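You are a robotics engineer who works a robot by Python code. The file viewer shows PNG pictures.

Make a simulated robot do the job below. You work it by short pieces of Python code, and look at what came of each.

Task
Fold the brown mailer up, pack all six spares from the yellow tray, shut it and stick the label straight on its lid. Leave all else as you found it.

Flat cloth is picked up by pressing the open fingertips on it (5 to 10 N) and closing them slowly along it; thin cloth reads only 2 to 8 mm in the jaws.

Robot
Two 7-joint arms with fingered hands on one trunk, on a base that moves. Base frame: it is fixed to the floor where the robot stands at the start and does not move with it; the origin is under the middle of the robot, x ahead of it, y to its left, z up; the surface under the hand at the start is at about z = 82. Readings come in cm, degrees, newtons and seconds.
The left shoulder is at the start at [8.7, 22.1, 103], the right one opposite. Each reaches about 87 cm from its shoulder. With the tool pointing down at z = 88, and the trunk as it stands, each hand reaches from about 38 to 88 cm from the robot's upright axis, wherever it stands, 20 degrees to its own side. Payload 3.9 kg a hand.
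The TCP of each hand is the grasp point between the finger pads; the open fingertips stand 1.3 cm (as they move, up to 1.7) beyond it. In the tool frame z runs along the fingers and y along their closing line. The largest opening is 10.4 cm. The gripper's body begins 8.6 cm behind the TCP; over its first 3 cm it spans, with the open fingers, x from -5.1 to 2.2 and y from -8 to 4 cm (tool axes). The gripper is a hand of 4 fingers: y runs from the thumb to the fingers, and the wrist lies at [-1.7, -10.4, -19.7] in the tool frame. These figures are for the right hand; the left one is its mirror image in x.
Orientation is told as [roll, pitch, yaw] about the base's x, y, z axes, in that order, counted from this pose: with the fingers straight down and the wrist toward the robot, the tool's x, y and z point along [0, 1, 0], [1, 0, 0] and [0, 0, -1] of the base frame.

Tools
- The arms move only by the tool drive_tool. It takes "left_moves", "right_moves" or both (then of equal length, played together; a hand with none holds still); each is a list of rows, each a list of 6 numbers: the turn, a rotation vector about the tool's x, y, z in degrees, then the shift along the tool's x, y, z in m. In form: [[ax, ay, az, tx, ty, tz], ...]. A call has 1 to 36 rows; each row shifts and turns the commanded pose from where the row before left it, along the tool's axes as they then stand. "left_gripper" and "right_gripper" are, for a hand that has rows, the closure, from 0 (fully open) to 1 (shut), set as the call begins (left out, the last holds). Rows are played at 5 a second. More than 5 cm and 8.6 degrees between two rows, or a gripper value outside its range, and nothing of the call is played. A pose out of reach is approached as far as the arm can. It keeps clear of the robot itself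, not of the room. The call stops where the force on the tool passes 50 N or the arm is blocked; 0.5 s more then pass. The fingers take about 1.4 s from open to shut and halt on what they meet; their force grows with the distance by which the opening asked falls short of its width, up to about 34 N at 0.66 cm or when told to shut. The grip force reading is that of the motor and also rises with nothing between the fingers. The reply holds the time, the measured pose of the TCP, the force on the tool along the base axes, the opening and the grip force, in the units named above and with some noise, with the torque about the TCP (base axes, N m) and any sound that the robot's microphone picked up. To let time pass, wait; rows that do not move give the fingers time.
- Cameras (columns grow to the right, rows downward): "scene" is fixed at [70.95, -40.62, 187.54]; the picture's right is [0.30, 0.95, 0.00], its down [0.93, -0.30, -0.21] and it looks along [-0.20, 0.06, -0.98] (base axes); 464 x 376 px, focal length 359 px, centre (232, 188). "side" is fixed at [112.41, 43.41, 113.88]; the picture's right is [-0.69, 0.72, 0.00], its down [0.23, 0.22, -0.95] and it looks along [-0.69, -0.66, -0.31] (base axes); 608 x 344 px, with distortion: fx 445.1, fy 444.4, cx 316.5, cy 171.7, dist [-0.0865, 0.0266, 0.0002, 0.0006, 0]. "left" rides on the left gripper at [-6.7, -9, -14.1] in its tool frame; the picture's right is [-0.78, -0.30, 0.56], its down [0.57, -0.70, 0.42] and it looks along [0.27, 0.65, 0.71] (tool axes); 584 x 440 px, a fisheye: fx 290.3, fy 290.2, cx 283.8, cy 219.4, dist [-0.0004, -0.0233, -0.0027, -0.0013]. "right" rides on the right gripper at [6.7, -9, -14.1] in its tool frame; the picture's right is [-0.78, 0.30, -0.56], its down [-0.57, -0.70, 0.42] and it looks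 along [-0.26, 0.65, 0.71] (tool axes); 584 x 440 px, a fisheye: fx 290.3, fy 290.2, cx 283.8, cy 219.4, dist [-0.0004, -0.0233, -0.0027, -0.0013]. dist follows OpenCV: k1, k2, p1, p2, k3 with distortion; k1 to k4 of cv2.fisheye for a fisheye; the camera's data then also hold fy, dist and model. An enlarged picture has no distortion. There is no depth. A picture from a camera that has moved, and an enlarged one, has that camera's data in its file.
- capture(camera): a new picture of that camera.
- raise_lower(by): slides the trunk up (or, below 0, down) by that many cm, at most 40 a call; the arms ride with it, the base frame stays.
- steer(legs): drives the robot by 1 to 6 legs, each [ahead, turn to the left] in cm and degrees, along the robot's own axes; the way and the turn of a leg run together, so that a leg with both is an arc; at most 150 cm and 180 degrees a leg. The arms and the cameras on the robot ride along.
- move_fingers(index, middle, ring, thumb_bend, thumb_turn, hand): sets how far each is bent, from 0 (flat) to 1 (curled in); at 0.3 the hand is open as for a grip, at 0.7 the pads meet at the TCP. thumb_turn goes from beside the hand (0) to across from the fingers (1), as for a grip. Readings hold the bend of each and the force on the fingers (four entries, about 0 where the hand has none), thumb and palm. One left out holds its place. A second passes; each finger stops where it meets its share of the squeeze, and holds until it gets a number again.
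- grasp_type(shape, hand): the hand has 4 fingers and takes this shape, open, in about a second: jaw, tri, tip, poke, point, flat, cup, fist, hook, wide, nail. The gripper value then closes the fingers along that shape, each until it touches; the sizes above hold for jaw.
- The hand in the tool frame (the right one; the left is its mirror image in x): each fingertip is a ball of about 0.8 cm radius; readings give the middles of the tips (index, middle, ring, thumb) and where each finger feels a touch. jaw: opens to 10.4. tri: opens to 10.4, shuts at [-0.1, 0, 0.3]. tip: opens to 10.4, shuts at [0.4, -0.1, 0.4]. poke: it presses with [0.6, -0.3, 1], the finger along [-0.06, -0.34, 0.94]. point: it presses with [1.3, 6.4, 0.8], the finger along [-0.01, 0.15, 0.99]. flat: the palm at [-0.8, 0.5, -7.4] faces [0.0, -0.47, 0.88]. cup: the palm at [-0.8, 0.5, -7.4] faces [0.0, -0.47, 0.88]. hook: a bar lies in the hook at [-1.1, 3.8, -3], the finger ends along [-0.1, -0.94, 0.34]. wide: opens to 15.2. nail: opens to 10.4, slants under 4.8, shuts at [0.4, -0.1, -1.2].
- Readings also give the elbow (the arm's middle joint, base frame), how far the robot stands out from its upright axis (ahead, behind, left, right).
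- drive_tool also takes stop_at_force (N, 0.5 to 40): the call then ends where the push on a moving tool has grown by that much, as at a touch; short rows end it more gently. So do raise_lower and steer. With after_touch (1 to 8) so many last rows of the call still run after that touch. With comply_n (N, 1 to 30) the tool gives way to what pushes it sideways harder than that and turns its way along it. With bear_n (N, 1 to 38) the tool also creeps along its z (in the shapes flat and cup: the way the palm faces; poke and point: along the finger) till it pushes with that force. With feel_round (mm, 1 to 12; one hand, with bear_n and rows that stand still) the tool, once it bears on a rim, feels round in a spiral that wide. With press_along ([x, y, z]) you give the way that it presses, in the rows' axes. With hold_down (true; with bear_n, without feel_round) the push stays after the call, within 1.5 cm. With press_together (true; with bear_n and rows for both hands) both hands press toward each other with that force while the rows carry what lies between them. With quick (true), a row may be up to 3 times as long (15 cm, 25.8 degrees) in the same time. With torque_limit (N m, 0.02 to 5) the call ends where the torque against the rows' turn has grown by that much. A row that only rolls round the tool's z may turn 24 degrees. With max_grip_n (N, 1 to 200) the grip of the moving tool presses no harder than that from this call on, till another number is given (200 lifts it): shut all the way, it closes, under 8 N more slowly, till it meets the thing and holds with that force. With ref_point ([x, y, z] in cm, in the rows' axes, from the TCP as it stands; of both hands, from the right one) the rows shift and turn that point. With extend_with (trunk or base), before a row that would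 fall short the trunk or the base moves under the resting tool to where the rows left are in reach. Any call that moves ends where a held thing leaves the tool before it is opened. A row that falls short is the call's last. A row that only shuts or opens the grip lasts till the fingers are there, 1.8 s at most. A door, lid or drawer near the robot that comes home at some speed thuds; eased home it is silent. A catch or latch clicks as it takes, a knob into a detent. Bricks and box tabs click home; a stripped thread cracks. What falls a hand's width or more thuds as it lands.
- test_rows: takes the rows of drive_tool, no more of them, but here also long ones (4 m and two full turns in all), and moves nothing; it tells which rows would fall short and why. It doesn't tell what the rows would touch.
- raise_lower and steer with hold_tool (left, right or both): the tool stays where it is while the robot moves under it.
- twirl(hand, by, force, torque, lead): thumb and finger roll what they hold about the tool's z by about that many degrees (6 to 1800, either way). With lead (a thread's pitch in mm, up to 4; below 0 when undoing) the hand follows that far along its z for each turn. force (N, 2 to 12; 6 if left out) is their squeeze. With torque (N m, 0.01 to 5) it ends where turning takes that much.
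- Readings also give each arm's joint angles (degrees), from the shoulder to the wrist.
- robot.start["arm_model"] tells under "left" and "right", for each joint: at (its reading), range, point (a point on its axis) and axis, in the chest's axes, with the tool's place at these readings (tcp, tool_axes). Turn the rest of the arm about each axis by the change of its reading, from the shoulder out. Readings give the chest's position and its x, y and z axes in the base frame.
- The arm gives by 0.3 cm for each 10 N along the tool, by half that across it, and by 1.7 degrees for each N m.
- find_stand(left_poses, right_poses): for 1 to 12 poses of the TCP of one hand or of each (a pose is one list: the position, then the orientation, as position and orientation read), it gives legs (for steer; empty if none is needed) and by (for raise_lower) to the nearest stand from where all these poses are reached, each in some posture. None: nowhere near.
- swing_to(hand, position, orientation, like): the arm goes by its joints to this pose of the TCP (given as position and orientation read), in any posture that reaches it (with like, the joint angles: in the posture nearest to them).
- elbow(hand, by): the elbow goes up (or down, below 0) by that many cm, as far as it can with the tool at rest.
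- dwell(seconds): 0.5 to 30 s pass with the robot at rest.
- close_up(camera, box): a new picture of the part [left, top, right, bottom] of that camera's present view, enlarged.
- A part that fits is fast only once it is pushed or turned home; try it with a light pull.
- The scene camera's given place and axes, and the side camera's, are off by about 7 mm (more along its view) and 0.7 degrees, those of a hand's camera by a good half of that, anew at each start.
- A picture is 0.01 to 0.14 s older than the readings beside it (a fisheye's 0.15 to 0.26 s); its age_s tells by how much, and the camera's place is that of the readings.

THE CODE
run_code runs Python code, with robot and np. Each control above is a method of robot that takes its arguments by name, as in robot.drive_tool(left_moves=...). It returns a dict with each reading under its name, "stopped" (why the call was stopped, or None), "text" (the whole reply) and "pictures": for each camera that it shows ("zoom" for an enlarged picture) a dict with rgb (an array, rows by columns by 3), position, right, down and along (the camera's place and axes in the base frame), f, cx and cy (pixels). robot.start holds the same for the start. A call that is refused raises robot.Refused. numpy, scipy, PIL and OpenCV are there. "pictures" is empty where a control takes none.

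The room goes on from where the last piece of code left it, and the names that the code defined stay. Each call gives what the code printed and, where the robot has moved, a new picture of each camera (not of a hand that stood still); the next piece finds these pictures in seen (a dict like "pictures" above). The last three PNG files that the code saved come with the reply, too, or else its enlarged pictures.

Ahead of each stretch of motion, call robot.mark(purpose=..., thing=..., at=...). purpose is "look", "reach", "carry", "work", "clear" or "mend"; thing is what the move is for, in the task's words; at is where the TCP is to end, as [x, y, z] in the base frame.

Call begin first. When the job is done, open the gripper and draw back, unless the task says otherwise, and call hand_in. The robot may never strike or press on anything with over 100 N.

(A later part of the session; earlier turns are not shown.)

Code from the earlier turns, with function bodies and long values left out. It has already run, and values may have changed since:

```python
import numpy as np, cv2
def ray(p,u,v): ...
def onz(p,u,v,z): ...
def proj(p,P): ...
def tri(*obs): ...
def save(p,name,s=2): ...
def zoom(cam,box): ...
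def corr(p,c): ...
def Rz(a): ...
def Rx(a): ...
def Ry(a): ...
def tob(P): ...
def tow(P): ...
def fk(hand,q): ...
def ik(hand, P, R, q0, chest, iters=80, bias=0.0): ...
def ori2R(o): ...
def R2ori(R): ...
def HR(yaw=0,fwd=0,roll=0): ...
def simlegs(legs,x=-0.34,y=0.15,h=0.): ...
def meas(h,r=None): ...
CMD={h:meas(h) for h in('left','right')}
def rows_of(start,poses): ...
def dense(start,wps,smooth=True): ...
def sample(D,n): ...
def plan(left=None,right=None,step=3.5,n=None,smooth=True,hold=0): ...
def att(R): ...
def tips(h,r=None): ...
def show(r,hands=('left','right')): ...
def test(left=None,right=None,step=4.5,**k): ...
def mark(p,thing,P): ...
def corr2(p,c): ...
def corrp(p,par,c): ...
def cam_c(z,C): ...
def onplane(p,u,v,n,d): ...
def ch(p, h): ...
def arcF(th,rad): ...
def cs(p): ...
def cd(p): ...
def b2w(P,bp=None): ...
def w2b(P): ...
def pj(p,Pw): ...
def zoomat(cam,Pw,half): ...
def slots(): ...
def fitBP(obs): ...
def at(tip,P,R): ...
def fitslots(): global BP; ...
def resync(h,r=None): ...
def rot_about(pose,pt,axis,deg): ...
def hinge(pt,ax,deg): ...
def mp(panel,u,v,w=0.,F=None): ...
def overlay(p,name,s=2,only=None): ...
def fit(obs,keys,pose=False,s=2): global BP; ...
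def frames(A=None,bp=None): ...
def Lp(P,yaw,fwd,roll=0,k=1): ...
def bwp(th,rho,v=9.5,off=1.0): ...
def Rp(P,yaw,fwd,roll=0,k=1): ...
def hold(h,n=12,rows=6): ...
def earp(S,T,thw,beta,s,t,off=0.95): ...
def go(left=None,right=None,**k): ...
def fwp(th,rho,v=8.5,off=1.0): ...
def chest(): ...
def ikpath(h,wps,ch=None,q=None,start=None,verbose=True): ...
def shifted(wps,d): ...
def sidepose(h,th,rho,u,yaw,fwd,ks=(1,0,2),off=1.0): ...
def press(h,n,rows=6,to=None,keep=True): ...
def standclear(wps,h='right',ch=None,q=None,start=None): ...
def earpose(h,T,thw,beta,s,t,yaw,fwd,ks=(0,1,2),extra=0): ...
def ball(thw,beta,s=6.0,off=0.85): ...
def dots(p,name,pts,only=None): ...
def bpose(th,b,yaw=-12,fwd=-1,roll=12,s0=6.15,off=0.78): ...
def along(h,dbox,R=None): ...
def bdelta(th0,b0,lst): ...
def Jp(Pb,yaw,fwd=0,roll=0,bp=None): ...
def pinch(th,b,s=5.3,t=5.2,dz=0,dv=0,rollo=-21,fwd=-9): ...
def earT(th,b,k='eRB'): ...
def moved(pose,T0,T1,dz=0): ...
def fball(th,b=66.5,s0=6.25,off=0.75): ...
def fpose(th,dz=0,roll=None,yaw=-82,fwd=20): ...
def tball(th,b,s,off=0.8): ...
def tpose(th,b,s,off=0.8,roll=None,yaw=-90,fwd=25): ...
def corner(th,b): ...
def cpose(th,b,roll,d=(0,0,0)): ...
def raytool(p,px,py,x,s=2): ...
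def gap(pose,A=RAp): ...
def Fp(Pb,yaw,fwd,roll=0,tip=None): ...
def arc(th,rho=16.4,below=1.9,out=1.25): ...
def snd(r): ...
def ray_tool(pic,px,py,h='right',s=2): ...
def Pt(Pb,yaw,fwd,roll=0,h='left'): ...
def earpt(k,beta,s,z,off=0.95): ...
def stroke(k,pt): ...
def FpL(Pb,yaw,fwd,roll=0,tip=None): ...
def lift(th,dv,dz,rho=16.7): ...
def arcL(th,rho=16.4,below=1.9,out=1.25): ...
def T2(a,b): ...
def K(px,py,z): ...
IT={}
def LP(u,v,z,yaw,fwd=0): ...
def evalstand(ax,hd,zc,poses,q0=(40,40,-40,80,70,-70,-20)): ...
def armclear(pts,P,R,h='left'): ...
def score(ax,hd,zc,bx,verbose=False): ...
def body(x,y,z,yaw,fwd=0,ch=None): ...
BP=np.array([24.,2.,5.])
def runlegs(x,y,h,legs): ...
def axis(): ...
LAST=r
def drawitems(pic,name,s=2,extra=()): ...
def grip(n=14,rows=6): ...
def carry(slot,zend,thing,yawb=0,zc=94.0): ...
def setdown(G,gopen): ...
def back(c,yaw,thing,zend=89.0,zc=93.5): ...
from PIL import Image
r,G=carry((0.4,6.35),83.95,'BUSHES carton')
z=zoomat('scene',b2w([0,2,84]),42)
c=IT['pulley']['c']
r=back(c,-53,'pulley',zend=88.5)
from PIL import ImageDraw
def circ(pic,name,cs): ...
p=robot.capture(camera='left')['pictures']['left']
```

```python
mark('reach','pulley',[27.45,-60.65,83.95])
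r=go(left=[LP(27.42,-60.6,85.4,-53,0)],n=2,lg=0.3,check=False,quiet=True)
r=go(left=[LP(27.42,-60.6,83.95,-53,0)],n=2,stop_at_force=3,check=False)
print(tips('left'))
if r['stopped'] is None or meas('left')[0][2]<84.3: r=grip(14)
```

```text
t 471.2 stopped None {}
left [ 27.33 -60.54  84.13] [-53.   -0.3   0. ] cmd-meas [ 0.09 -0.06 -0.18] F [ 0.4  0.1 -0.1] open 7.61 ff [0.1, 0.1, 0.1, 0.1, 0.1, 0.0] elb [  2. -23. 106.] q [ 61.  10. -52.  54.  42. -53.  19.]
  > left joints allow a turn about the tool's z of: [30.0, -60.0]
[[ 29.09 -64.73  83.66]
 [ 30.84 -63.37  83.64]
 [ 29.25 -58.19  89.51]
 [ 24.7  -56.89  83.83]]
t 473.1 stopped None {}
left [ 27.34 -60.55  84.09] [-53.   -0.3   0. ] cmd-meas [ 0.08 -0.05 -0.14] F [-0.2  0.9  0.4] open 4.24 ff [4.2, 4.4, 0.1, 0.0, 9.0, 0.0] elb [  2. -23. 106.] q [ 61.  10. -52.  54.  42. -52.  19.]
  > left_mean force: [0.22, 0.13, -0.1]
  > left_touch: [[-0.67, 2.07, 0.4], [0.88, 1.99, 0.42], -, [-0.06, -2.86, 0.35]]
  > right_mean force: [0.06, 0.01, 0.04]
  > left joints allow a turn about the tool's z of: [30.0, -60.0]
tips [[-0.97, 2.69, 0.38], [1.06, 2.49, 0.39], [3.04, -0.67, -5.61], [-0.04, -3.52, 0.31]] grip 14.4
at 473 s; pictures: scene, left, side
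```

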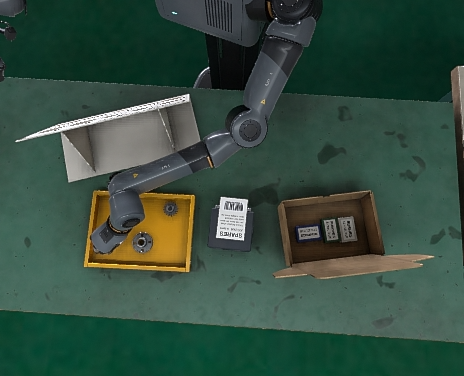

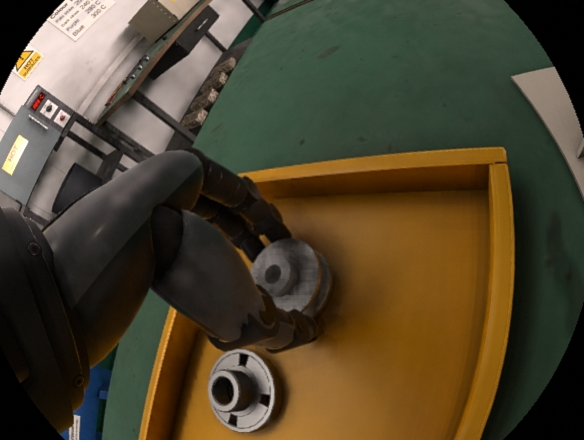

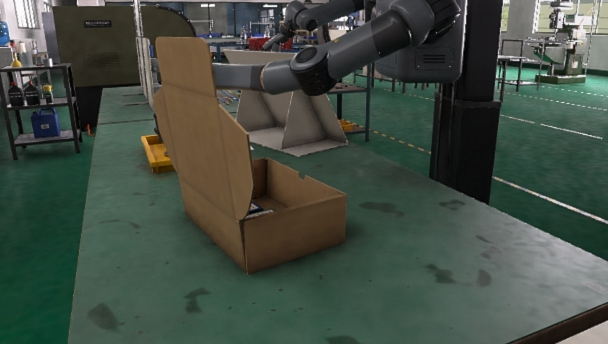

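```python
CMD['left']=meas('left')
r,G=carry((0.4,6.35),86.05,'pulley')
print(r['left_fingertips'])
ok=r['left_finger forces'][4]>5
if ok: r=setdown(G,0.3)
```

```text
t 478.4 stopped None {}
left [24.86  7.35 86.76] [ 7.3  0.2 -0.4] cmd-meas [-0.16  0.09  0.59] F [ 0.2  0.1 -0.3] open 4.01 ff [7.4, 7.8, 0.0, 0.0, 14.2, 0.0] elb [-20.  13. 102.] q [-20.  53.  17. 111.  37. -64.  33.]
  > left_touch: [[-0.76, 2.11, 0.43], [0.87, 2.02, 0.45], -, [-0.02, -2.95, 0.27]]
  > left joints allow a turn about the tool's z of: [200.0, -80.0]
[[-0.94, 2.56, 0.4], [1.06, 2.49, 0.39], [3.01, -0.39, -6.49], [-0.04, -3.52, 0.31]]
t 479.7 stopped stopped in row 4 (left hand): the force on the tool changed by as much as was asked; the commanded pose now lies on the row's line, as far along as the tool got {}
left [24.73  7.48 86.09] [ 7.3  0.3 -0.4] cmd-meas [0. 0. 0.] F [0.5 0.4 0.6] open 4.01 ff [7.4, 8.0, 0.0, 0.0, 14.2, 0.1] elb [-21.  13. 102.] q [-20.  52.  17. 110.  37. -64.  33.]
  > left_touch: [[-0.76, 2.1, 0.38], [0.89, 1.99, 0.38], -, [0.13, -2.87, 0.29]]
  > left joints allow a turn about the tool's z of: [200.0, -190.0]
  > stopped in row 4 (left hand): the force on the tool changed by as much as was asked; the commanded pose now lies on the row's line, as far along as the tool got
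open [[-1.1, 4.4, 0.4], [1.07, 4.36, 0.44], [3.01, -0.76, -5.45], [0.04, -4.58, 0.32]] [0.0, 0.0, 0.0, 0.1, 0.0, 0.0] 481.0
at 481 s; pictures: scene, left, side
```

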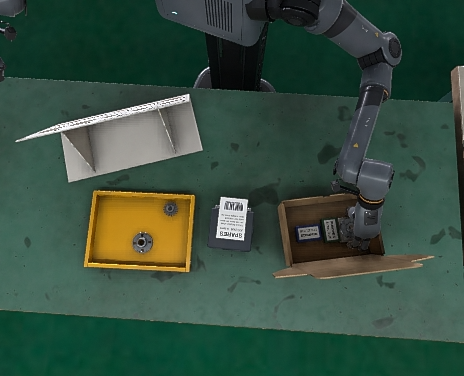

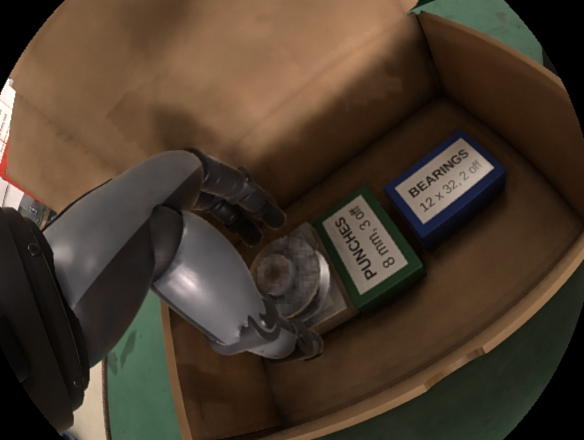

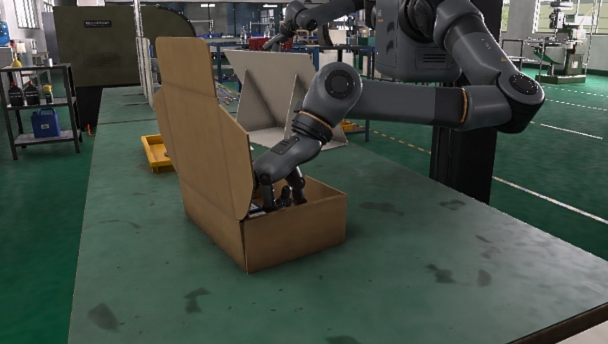

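```python
c=np.array([19.05,-44.66])
P,R=CMD['left']; y0=att(R)[0]; yaw=-80
W=[(np.array([P[0],P[1],90.0]),R),(np.array([P[0]-0.2,P[1]-3.5,93.5]),HR(y0-3,-3)),(np.array([24,-23,94.0]),HR(y0+(yaw-y0)*0.5,-5)),
   (np.array([20.5,-41.5,92.0]),HR(y0+(yaw-y0)*0.92,0)),(np.array([c[0],c[1],88.3]),HR(yaw,0))]
print(standclear(W,'left')); print(test(left=W) if 'test' in globals() else '')
```

```text
[36.  36.  35.8 35.6 35.3 33.5 31.3 29.1 27.  25.1 23.4 22.  20.6 19.3 18.1 17.1 16.2 15.5 14.9 14.6]
every row is in reach
left fingertips at the last pose, as now bent (base frame): [[48.2, -57.1, 87.9], [50.3, -57.4, 87.9], [53.0, -52.6, 93.8], [50.6, -48.3, 88.0]]
None
at 481 s; pictures: scene, side
```

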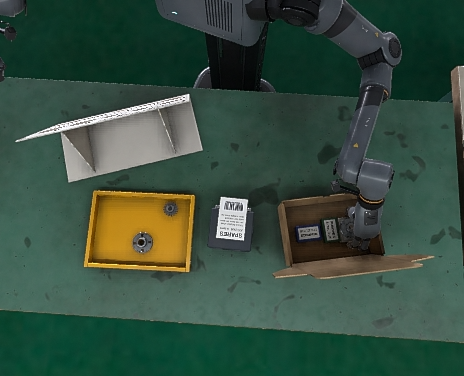

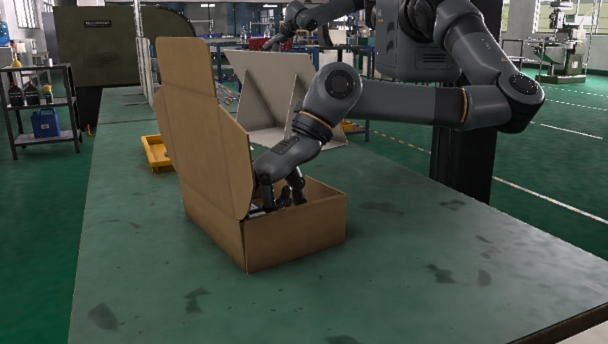

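```python
mark('reach','gear',[19.05,-44.66,84.2])
r=go(left=W,step=3.8)
p=robot.capture(camera='left')['pictures']['left']
circ(p,'l.png',[(29,-52.47,84.48,1.35),(29,-52.47,83.1,2.95),(19.05,-44.66,84.3,1.15),(19.05,-44.66,83.2,2.2)])
z=zoomat('left',(19.05,-44.66,83.4),60); Image.fromarray(z['rgb']).save('z0.png'); circ(z,'z.png',[(19.05,-44.66,84.3,1.15),(19.05,-44.66,83.2,2.2),(19.05,-44.66,82.4,2.2),(19.05,-44.66,83.2,1.15)])
```

```text
t 484.9 stopped None {}
left [ 18.9  -44.58  88.22] [-80.   -0.1  -0.1] cmd-meas [ 0.15 -0.08  0.08] F [ 0.4 -0.3 -0.1] open 7.32 ff [0.1, 0.0, 0.1, 0.0, 0.1, 0.0] elb [  1.  -5. 102.] q [ 37.  39. -38. 104.  60. -68.  -8.]
  > left joints allow a turn about the tool's z of: [170.0, -110.0]
at 485 s; pictures: scene, left, side, l.png, z0.png, z.png
```

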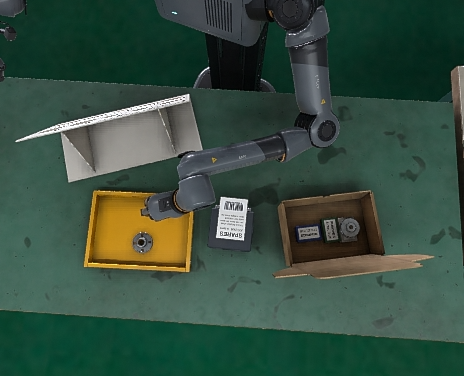

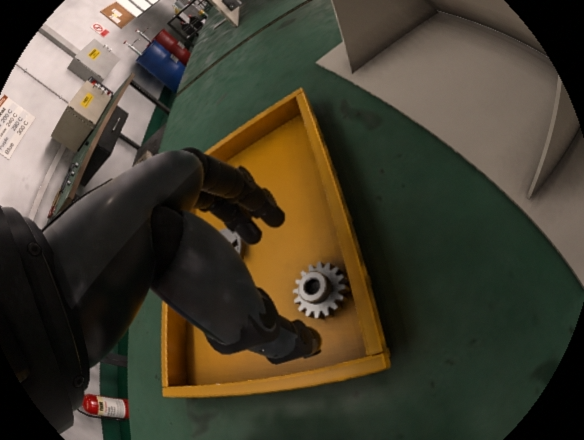

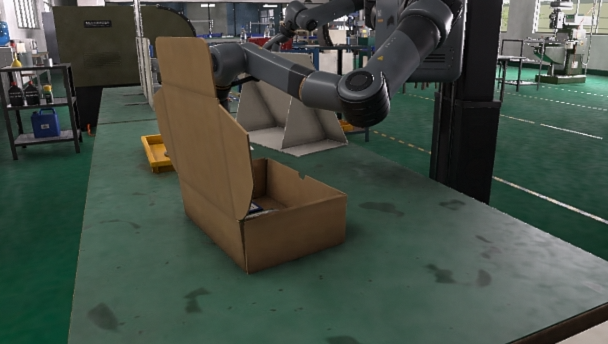

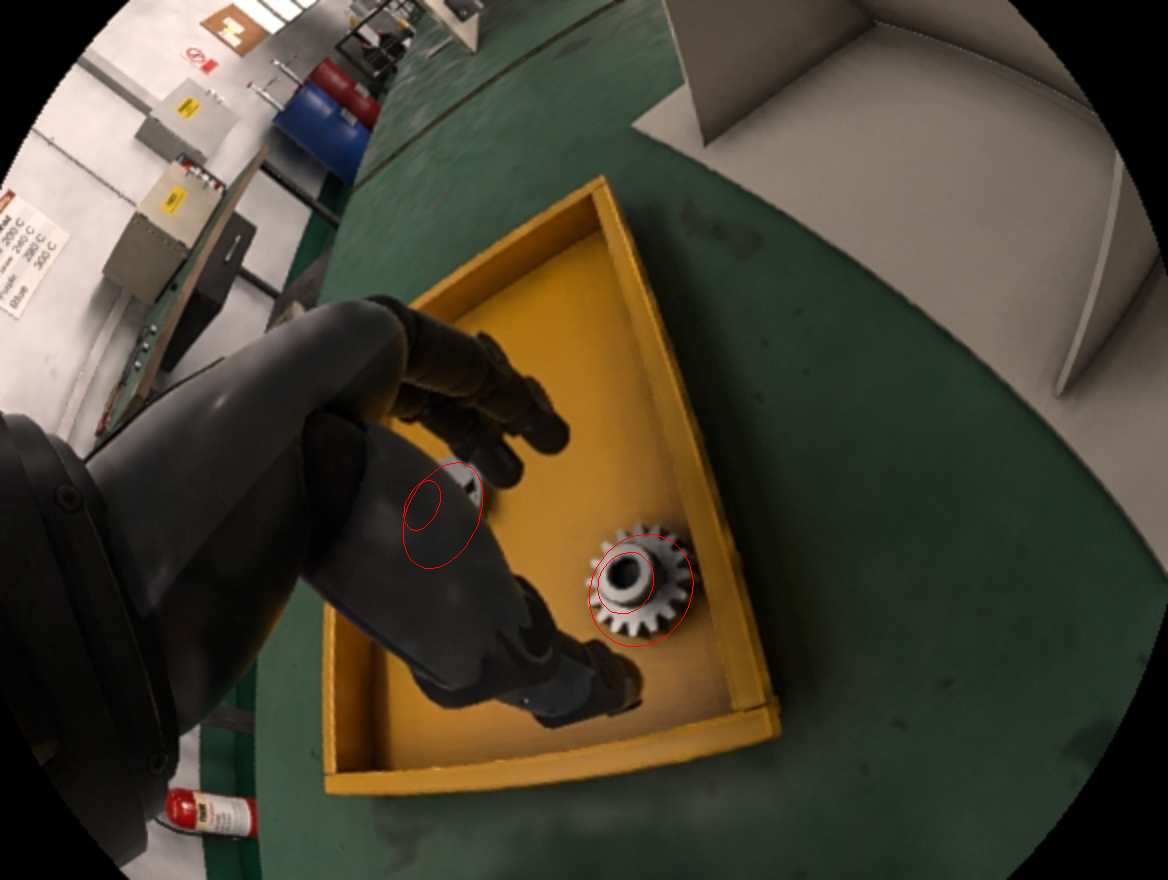

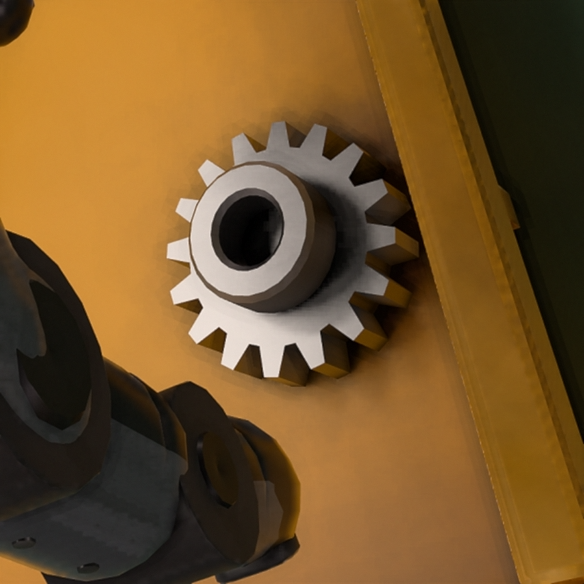

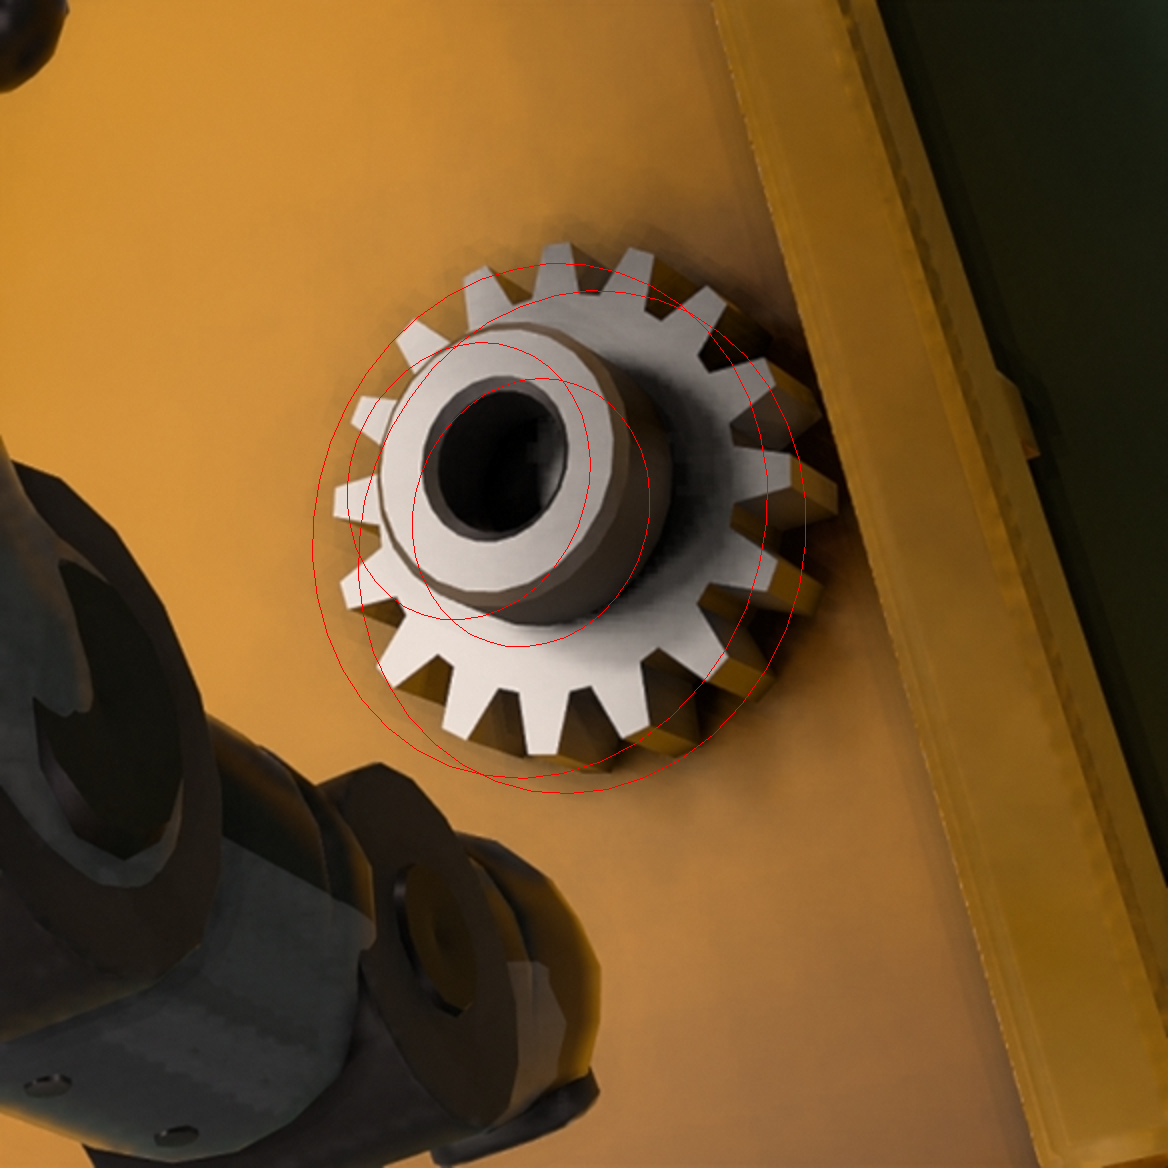

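```python
r=go(left=[LP(19.0,-44.85,84.9,-80,0)],n=2,lg=0.4,check=False,quiet=True)
r=go(left=[LP(19.0,-44.85,83.3,-80,0)],n=4,stop_at_force=2,check=False)
print(tips('left'))
```

```text
t 487.2 stopped stopped in row 4 (left hand): the force on the tool changed by as much as was asked; the commanded pose now lies on the row's line, as far along as the tool got {}
left [ 18.92 -45.02  83.67] [-79.8   0.1  -0. ] cmd-meas [0. 0. 0.] F [ 0.3 -0.4  1.5] open 6.21 ff [0.0, 1.0, 0.0, 0.0, 0.0, 0.1] elb [ -1.  -5. 100.] q [ 35.  37. -41. 100.  58. -63. -11.]
  > left_touch: [-, [1.16, 3.81, 1.3], -, -]
  > left joints allow a turn about the tool's z of: [110.0, -130.0]
  > stopped in row 4 (left hand): the force on the tool changed by as much as was asked; the commanded pose now lies on the row's line, as far along as the tool got
[[ 18.55 -49.05  83.3 ]
 [ 20.72 -48.68  83.26]
 [ 21.77 -43.74  89.06]
 [ 18.25 -41.06  83.34]]
at 487 s; pictures: scene, left, side
```

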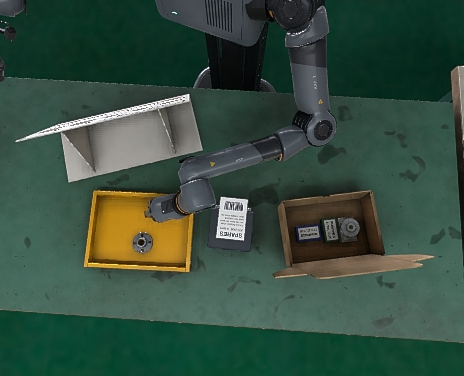

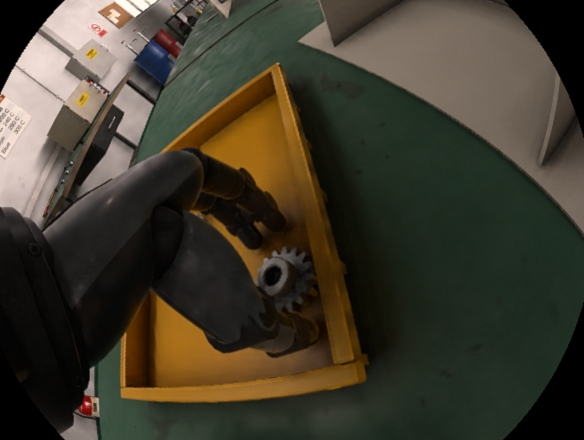

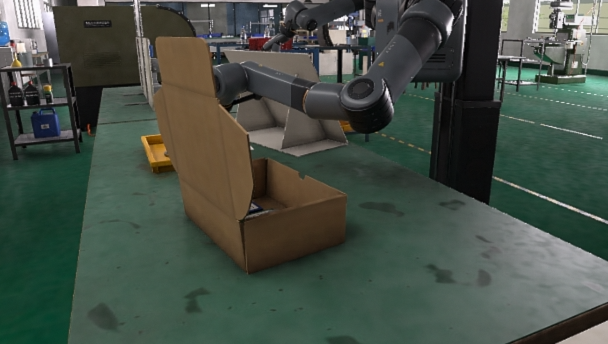

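```python
r=grip(12)
z=zoomat('left',(19.0,-44.8,83.4),70); Image.fromarray(z['rgb']).save('z0.png')
```

```text
t 490.2 stopped None {}
left [ 18.92 -45.05  83.66] [-79.8  -0.   -0.1] cmd-meas [0.   0.02 0.01] F [0.3 0.8 0.5] open 3.27 ff [6.8, 6.3, 0.1, 0.0, 12.4, 0.1] elb [ -1.  -5. 100.] q [ 35.  37. -41. 100.  58. -63. -11.]
  > left_mean force: [0.08, 0.24, 0.34]
  > left_touch: [[-0.73, 1.6, 0.58], [0.85, 1.56, 0.42], -, [0.1, -2.67, 0.32]]
  > right_mean force: [0.03, -0.05, -0.07]
  > left joints allow a turn about the tool's z of: [110.0, -130.0]
tips [[-0.88, 2.11, 0.34], [1.04, 2.02, 0.47], [2.96, -0.49, -6.46], [0.0, -3.2, 0.27]] grip 12.2
at 490 s; pictures: scene, left, side, z0.png
```

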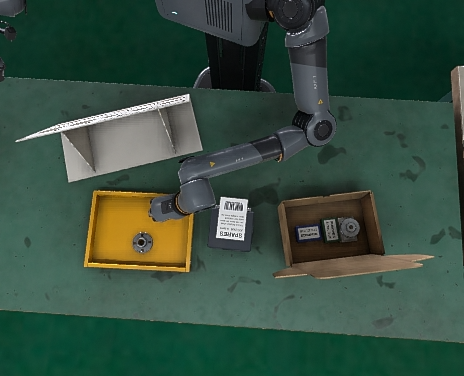

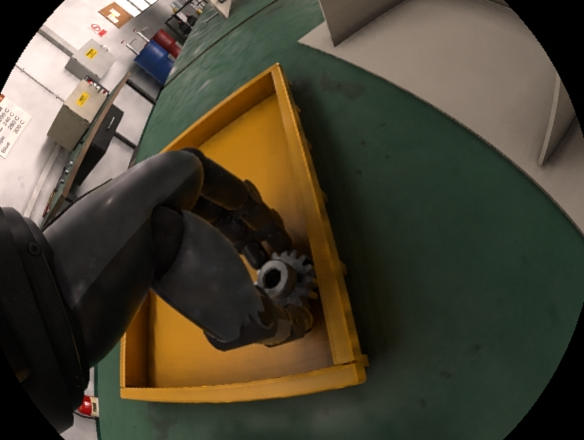

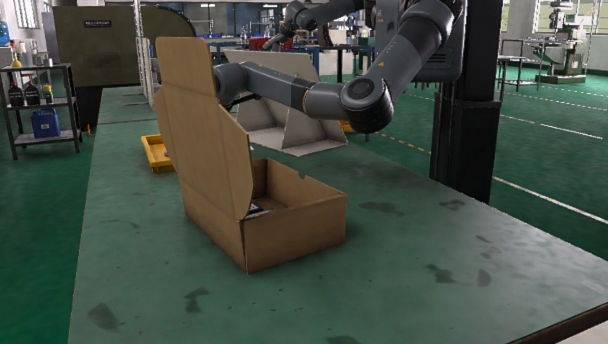

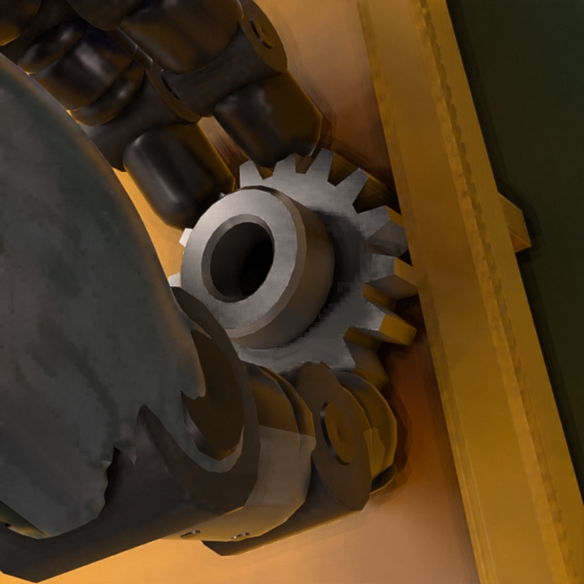

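```python
CMD['left']=meas('left'); P,R=CMD['left']
T=b2w([0.55,1.15,0]); mark('carry','gear',np.r_[T[:2],85.65])
r=go(left=[(P+[0.2,0,3.5],R)],n=2)
print(r['left_fingertips'])
f=np.array(r['left_fingertips']); gap=(f[0,1]+f[1,1])/2-f[3,1]; print('gap',gap)
if gap>5.0 and r['left_finger forces'][4]>8:
    y0=att(R)[0]; yb=BP[2]; zc=94
    W=[(np.array([20.8,-41,92.3]),HR(y0+(yb-y0)*0.1,0)),(np.array([24.5,-26,zc+0.4]),HR(y0+(yb-y0)*0.5,-5)),
       (np.array([T[0]-0.2,T[1]-4,zc-0.3]),HR(yb-3,-3)),(np.array([T[0],T[1],90.3]),HR(yb,0)),(np.array([T[0],T[1],87.0]),HR(yb,0))]
    r=go(left=W,step=3.4); G=(np.array([T[0],T[1],85.0]),HR(yb,0))
    z=zoomat('scene',b2w([0,2,84]),42); Image.fromarray(z['rgb']).save('s.png')
```

```text
t 491.0 stopped None {}
left [ 19.   -44.94  87.01] [-79.8  -0.    0. ] cmd-meas [ 0.12 -0.11  0.15] F [-0.2 -0.3 -2. ] open 3.19 ff [6.1, 6.2, 0.0, 0.0, 12.1, 0.1] elb [  0.  -5. 101.] q [ 37.  38. -39. 102.  59. -67.  -9.]
  > left_touch: [[-0.69, 1.57, 0.39], [0.89, 1.56, 0.36], -, [0.02, -2.58, 0.36]]
  > left joints allow a turn about the tool's z of: [160.0, -120.0]
[[-0.88, 2.11, 0.34], [1.04, 2.02, 0.47], [2.96, -0.49, -6.46], [0.0, -3.2, 0.27]]
gap 5.265000000000001
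t 495.2 stopped None {}
left [25.62  2.29 87.19] [ 6.9 -0.   0.4] cmd-meas [-0.13  0.01 -0.19] F [-0.5 -0.2 -1. ] open 3.13 ff [6.1, 6.3, 0.0, 0.0, 11.0, 0.1] elb [-18.  13. 102.] q [-16.  55.  10. 114.  33. -67.  41.]
  > left_touch: [[-0.74, 1.58, 0.38], [0.88, 1.64, 0.43], -, [0.05, -2.5, 0.52]]
  > left joints allow a turn about the tool's z of: [210.0, -120.0]
at 495 s; pictures: scene, left, side, s.png
```

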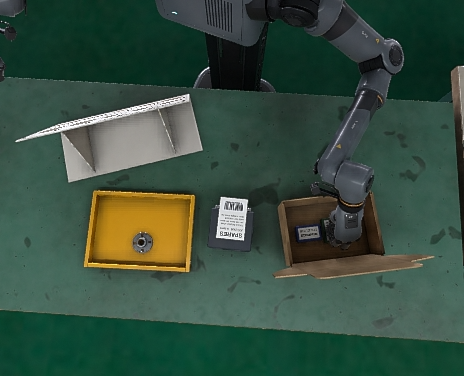

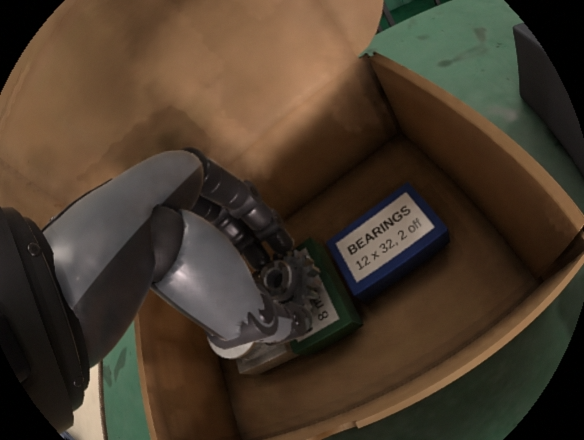

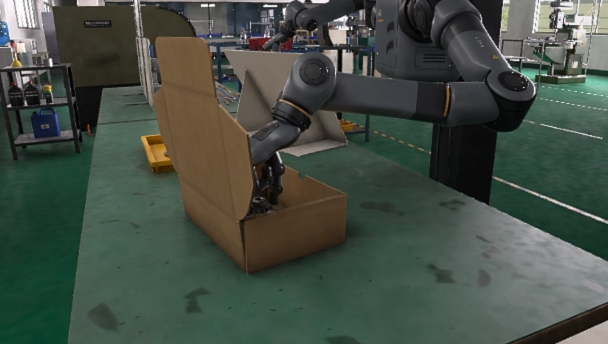

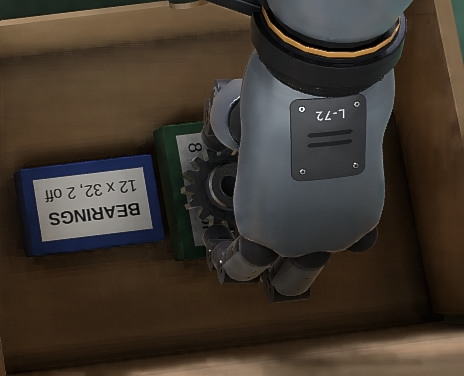

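```python
r=setdown(G,0.45)
ok=max(r['left_finger forces'])<0.8 and abs(meas('left')[0][2]-85.65)<0.5
if ok:
    c=IT['flange']['c']
    r=back(c,-45,'flange',zend=88.3)
    p=robot.capture(camera='left')['pictures']['left']
    z=zoomat('left',(29,-52.47,83.4),70); circ(z,'z.png',[(29,-52.47,84.48,1.35),(29,-52.47,83.1,2.95),(29,-52.47,82.4,2.95),(29,-52.47,83.1,1.35)])
    z=zoomat('scene',b2w([0,2,84]),42); Image.fromarray(z['rgb']).save('s.png')
```

```text
t 496.6 stopped stopped in row 4 (left hand): the force on the tool changed by as much as was asked; the commanded pose now lies on the row's line, as far along as the tool got {}
left [25.79  2.46 85.98] [ 6.9 -0.   0.4] cmd-meas [0. 0. 0.] F [ 0.4  0.  -0.8] open 3.13 ff [6.3, 6.5, 0.1, 0.0, 11.8, 0.0] elb [-18.  12. 102.] q [-15.  55.   8. 112.  32. -66.  41.]
  > left_touch: [[-0.66, 1.61, 0.43], [0.91, 1.62, 0.38], -, [-0.02, -2.63, 0.51]]
  > left joints allow a turn about the tool's z of: [200.0, -80.0]
  > stopped in row 4 (left hand): the force on the tool changed by as much as was asked; the commanded pose now lies on the row's line, as far along as the tool got
open [[-1.02, 3.61, 0.36], [1.07, 3.53, 0.52], [3.01, -0.68, -5.48], [0.02, -3.74, 0.3]] [0.1, 0.0, 0.0, 0.0, 0.0, 0.1] 498.1
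t 502.1 stopped None {}
left [ 28.96 -52.5   88.59] [-45.    0.3  -0.2] cmd-meas [ 0.05  0.03 -0.29] F [-0.1 -0.  -0.9] open 5.8 ff [0.0, 0.1, 0.0, 0.0, 0.0, 0.1] elb [  3. -15. 104.] q [ 53.  24. -46.  76.  38. -63.  27.]
  > left joints allow a turn about the tool's z of: [60.0, -90.0]
at 502 s; pictures: scene, left, side, z.png, s.png
```

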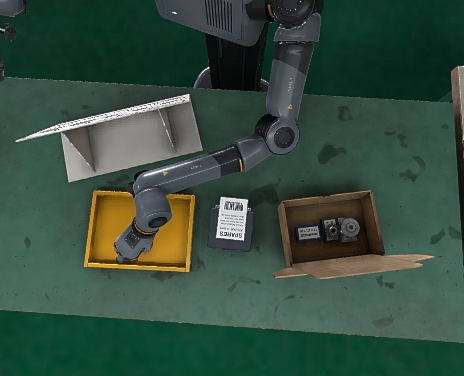

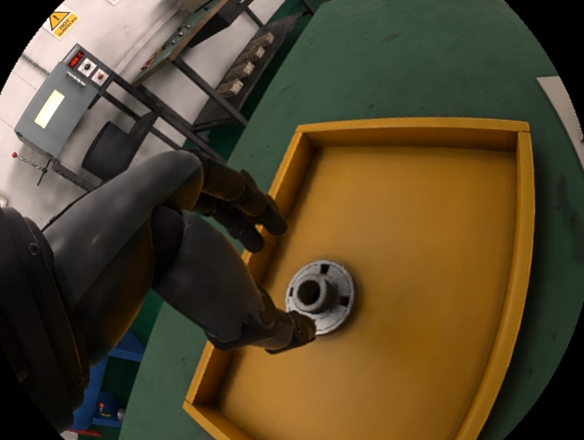

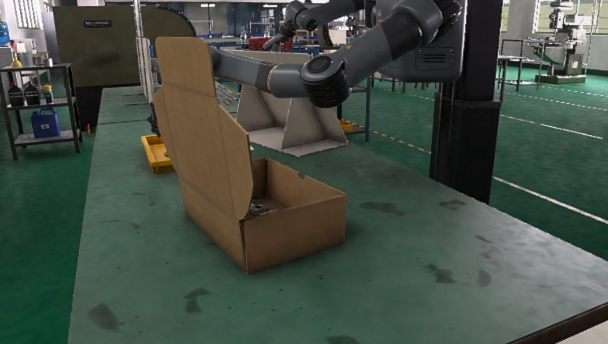

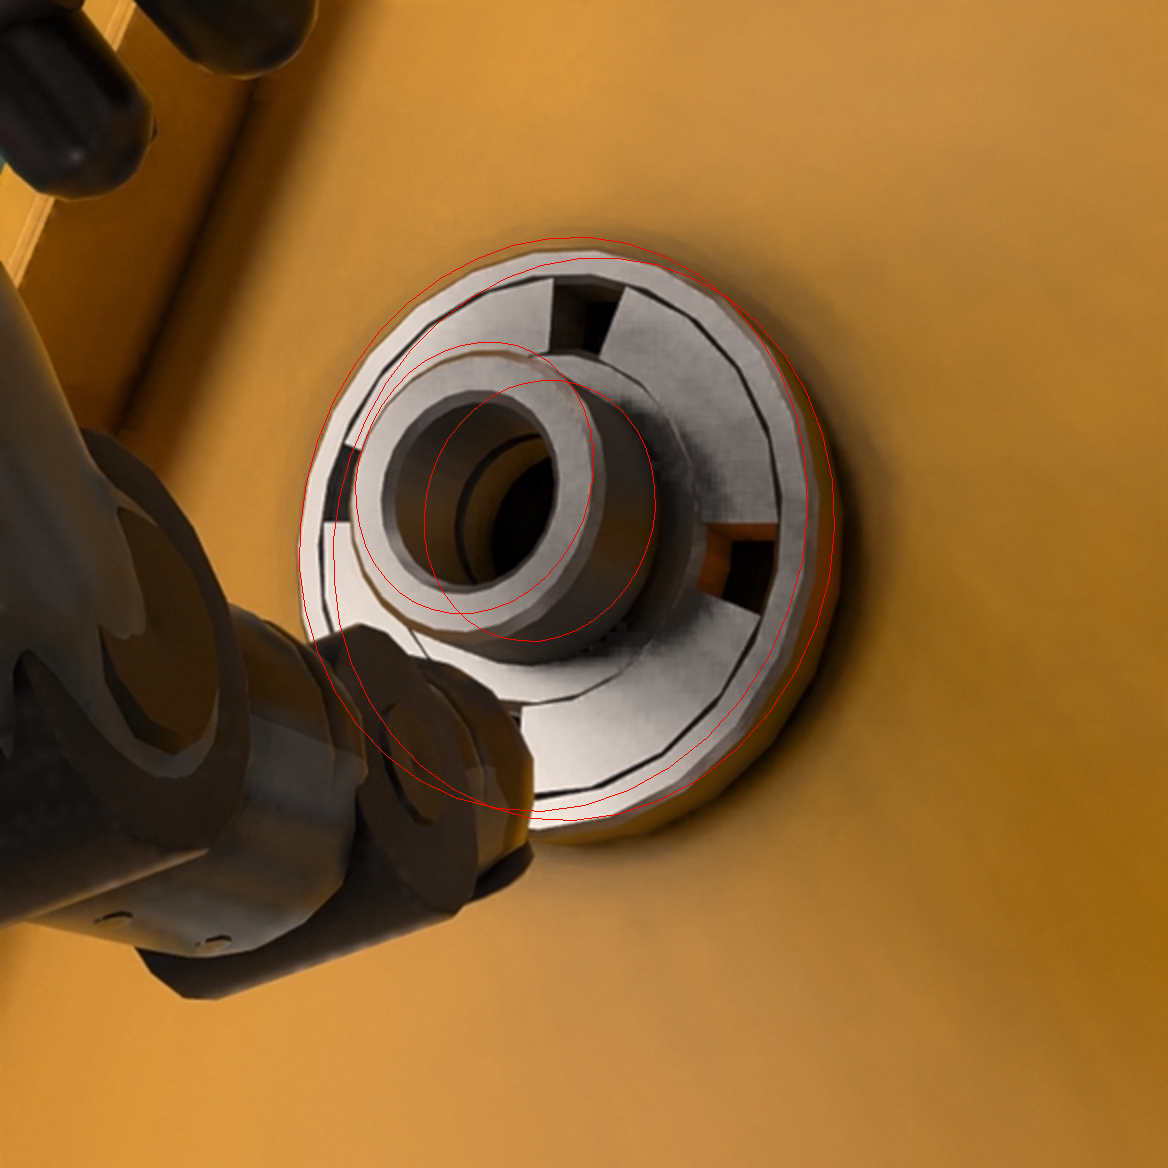

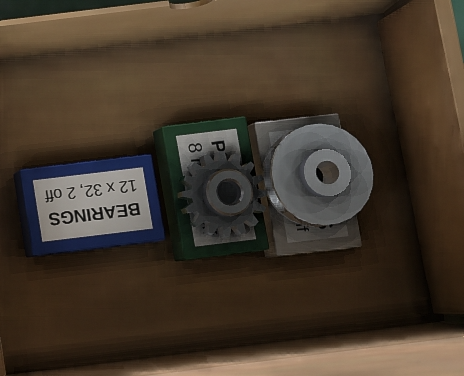

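```python
r=go(left=[LP(28.85,-52.35,85.6,-45,0)],n=2,lg=0.63,check=False,quiet=True)
r=go(left=[LP(28.85,-52.35,84.1,-45,0)],n=4,stop_at_force=2,check=False)
print(tips('left'))
if meas('left')[0][2]<84.6:
    if meas('left')[0][2]<84.3: CMD['left']=(np.r_[CMD['left'][0][:2],84.35],CMD['left'][1])
    r=grip(14)
z=zoomat('left',(29,-52.47,83.4),70); Image.fromarray(z['rgb']).save('z0.png')
```

```text
t 504.4 stopped stopped in row 4 (left hand): the force on the tool changed by as much as was asked; the commanded pose now lies on the row's line, as far along as the tool got {}
left [ 28.88 -52.36  84.42] [-45.1   0.2   0.2] cmd-meas [0. 0. 0.] F [-0.9  0.2 -0.1] open 3.72 ff [0.5, 0.0, 0.0, 0.0, 0.1, 0.0] elb [  2. -15. 103.] q [ 51.  23. -49.  73.  36. -58.  28.]
  > left_touch: [[-1.24, 2.8, 1.35], -, -, -]
  > left joints allow a turn about the tool's z of: [50.0, -80.0]
  > stopped in row 4 (left hand): the force on the tool changed by as much as was asked; the commanded pose now lies on the row's line, as far along as the tool got
[[ 30.2  -54.89  83.99]
 [ 31.53 -53.53  84.02]
 [ 30.5  -49.75  89.91]
 [ 26.91 -50.4   84.16]]
t 506.9 stopped None {}
left [ 28.86 -52.35  84.43] [-45.1   0.1   0.2] cmd-meas [ 0.01 -0.01 -0.01] F [-0.7 -0.3 -0.2] open 2.28 ff [5.6, 5.5, 0.0, 0.1, 11.8, 0.1] elb [  2. -15. 103.] q [ 51.  23. -49.  73.  36. -58.  28.]
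  > left_mean force: [-0.42, 0.18, 0.69]
  > left_touch: [[-0.59, 1.45, 0.31], [0.82, 1.39, 0.31], -, [-0.1, -1.28, 0.27]]
  > right_mean force: [0.1, 0.07, 0.14]
  > left joints allow a turn about the tool's z of: [50.0, -80.0]
tips [[-0.88, 1.98, 0.23], [1.15, 1.88, 0.39], [3.0, -0.39, -6.52], [0.0, -1.84, 0.26]] grip 14.1
at 507 s; pictures: scene, left, side, z0.png
```

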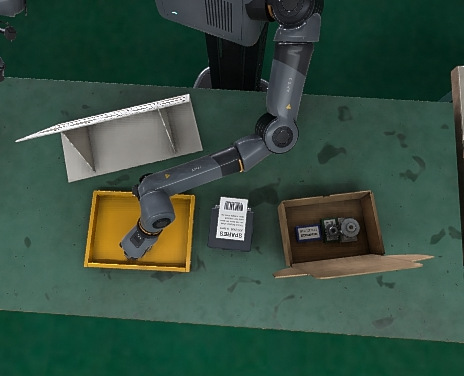

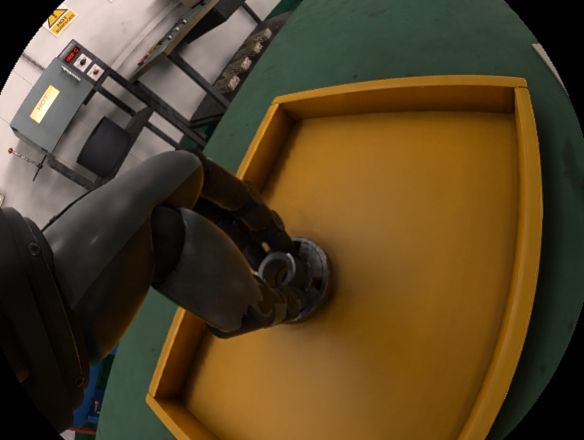

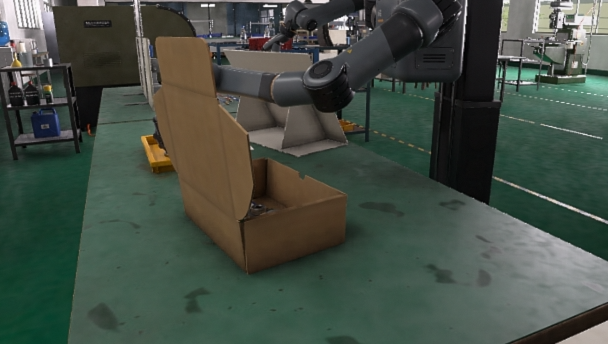

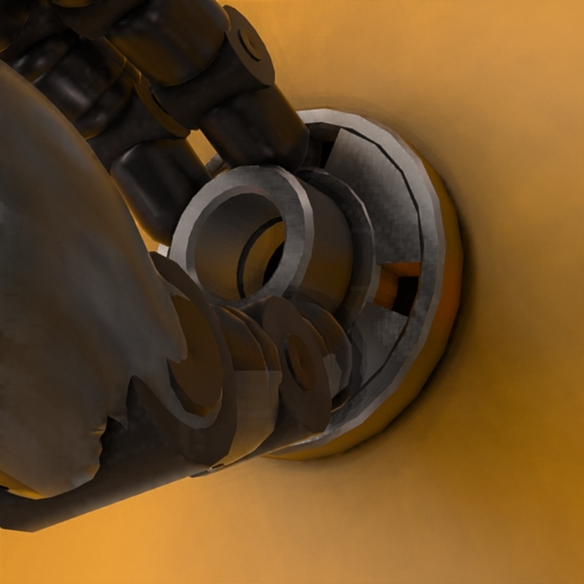

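```python
CMD['left']=meas('left'); P,R=CMD['left']
T=b2w([0.1,-5.2,0]); mark('carry','flange',np.r_[T[:2],86.4])
r=go(left=[(P+[-0.2,0.3,3.5],R)],n=2)
f=np.array(r['left_fingertips']); gap=(f[0,1]+f[1,1])/2-f[3,1]; print('gap',gap)
if gap>3.55 and r['left_finger forces'][4]>8:
    y0=att(R)[0]; yb=BP[2]; zc=94.4
    W=[(np.array([27.7,-47.5,92.8]),HR(y0+(yb-y0)*0.12,0)),(np.array([25.5,-28,zc+0.4]),HR(y0+(yb-y0)*0.55,-5)),
       (np.array([T[0]-0.2,T[1]-2.5,zc-0.2]),HR(yb-3,-3)),(np.array([T[0],T[1],91.0]),HR(yb,0)),(np.array([T[0],T[1],87.7]),HR(yb,0))]
    r=go(left=W,step=3.4); G=(np.array([T[0],T[1],85.8]),HR(yb,0))
    z=zoomat('scene',b2w([0,0,84]),42); Image.fromarray(z['rgb']).save('s.png')
```

```text
t 507.8 stopped None {}
left [ 28.61 -52.12  88.04] [-45.1   0.1   0.2] cmd-meas [ 0.06  0.07 -0.11] F [ 0.3 -0.4 -1.7] open 2.29 ff [6.2, 6.1, 0.0, 0.1, 11.9, 0.1] elb [  3. -15. 104.] q [ 52.  24. -47.  77.  37. -63.  28.]
  > left_touch: [[-0.64, 1.41, 0.44], [0.74, 1.44, 0.46], -, [-0.11, -1.21, 0.25]]
  > left joints allow a turn about the tool's z of: [60.0, -90.0]
gap 3.665
t 511.8 stopped None {}
left [26.05 -4.01 87.73] [ 7.3  0.1 -0.3] cmd-meas [-0.2  -0.04 -0.03] F [ 0.6  0.7 -1.8] open 2.28 ff [6.7, 6.3, 0.0, 0.0, 11.4, 0.1] elb [-16.  12. 102.] q [-10.  57.   1. 117.  29. -72.  50.]
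  > left_touch: [[-0.59, 1.48, 0.37], [0.84, 1.54, 0.33], -, [-0.12, -1.2, 0.25]]
  > left joints allow a turn about the tool's z of: [220.0, -60.0]
at 512 s; pictures: scene, left, side, s.png
```

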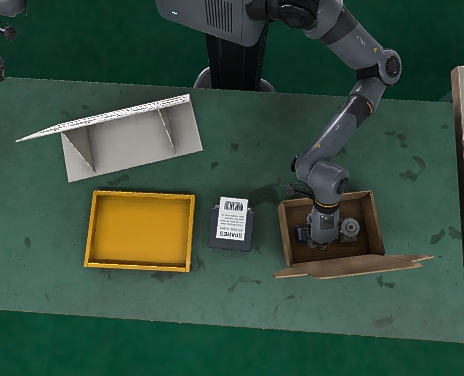

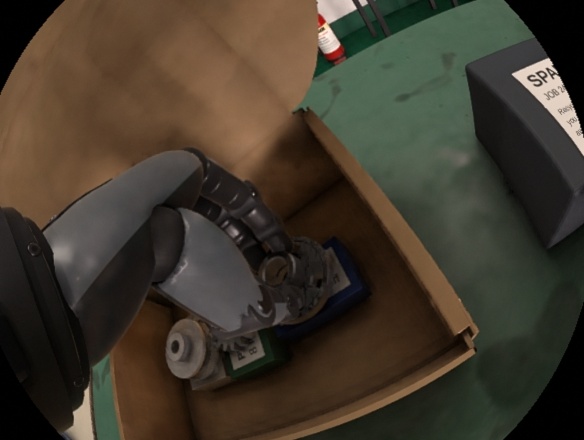

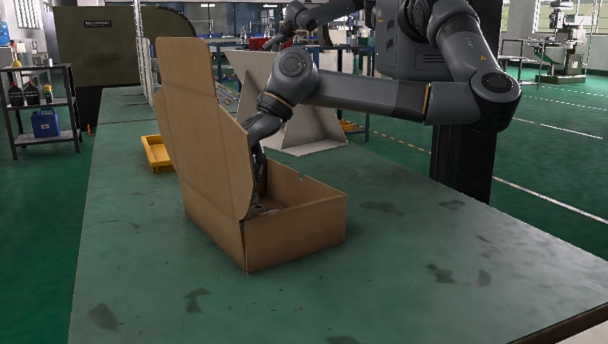

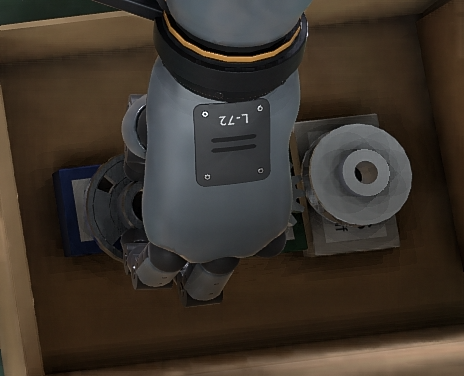

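```python
r=setdown(G,0.55)
print(axis(), chest() if 'chest' in globals() else '')
print(meas('right'))
for k in ('left_joints','right_joints','left_elbow','right_elbow','extent'):
    print(k, r.get(k))
print([k for k in r.keys()])
```

```text
t 513.1 stopped stopped in row 4 (left hand): the force on the tool changed by as much as was asked; the commanded pose now lies on the row's line, as far along as the tool got {}
left [25.85 -3.94 86.69] [ 7.3  0.1 -0.3] cmd-meas [0. 0. 0.] F [ 1.2 -0.2 -2.2] open 2.18 ff [6.6, 6.9, 0.0, 0.0, 11.4, 0.0] elb [-16.  12. 102.] q [-10.  57.  -0. 116.  28. -70.  51.]
  > left_touch: [[-0.53, 1.34, 0.44], [0.8, 1.49, 0.43], -, [-0.03, -1.26, 0.35]]
  > left joints allow a turn about the tool's z of: [220.0, -70.0]
  > stopped in row 4 (left hand): the force on the tool changed by as much as was asked; the commanded pose now lies on the row's line, as far along as the tool got
open [[-0.99, 3.14, 0.34], [1.16, 3.02, 0.44], [3.0, -0.73, -5.53], [0.04, -3.18, 0.24]] [0.0, 0.1, 0.1, 0.0, 0.0, 0.0] 514.6
[-37.63 -29.65 -21.1 ] (array([-37.68, -29.51, 118.17]), np.float64(-21.103391832295706))
(array([-15.03, -88.11,  99.93]), array([[ 0.71,  0.7 , -0.04],
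       [ 0.7 , -0.71,  0.05],
       [ 0.  , -0.07, -1.  ]]))
left_joints None
right_joints None
left_elbow [34.68, 12.03, 102.21]
right_elbow [-30.24, -56.86, 128.73]
extent None
['stopped', 'text', 't', 'left_position', 'left_orientation', 'left_ft_force', 'left_mean force', 'left_torque', 'left_opening', 'left_gripper_force', 'left_shape', 'left_bend', 'left_finger forces', 'left_fingertips', 'left_joint angles', 'left_elbow', 'right_position', 'right_orientation', 'right_ft_force', 'right_mean force', 'right_torque', 'right_opening', 'right_gripper_force', 'right_shape', 'right_bend', 'right_finger forces', 'right_fingertips', 'right_joint angles', 'right_elbow', "left joints allow a turn about the tool's z of", 'trunk travel left (down, up)', 'robot x, y, heading', 'stands out', 'chest position', 'chest axes', 'pictures']
at 515 s; pictures: scene, left, side
```

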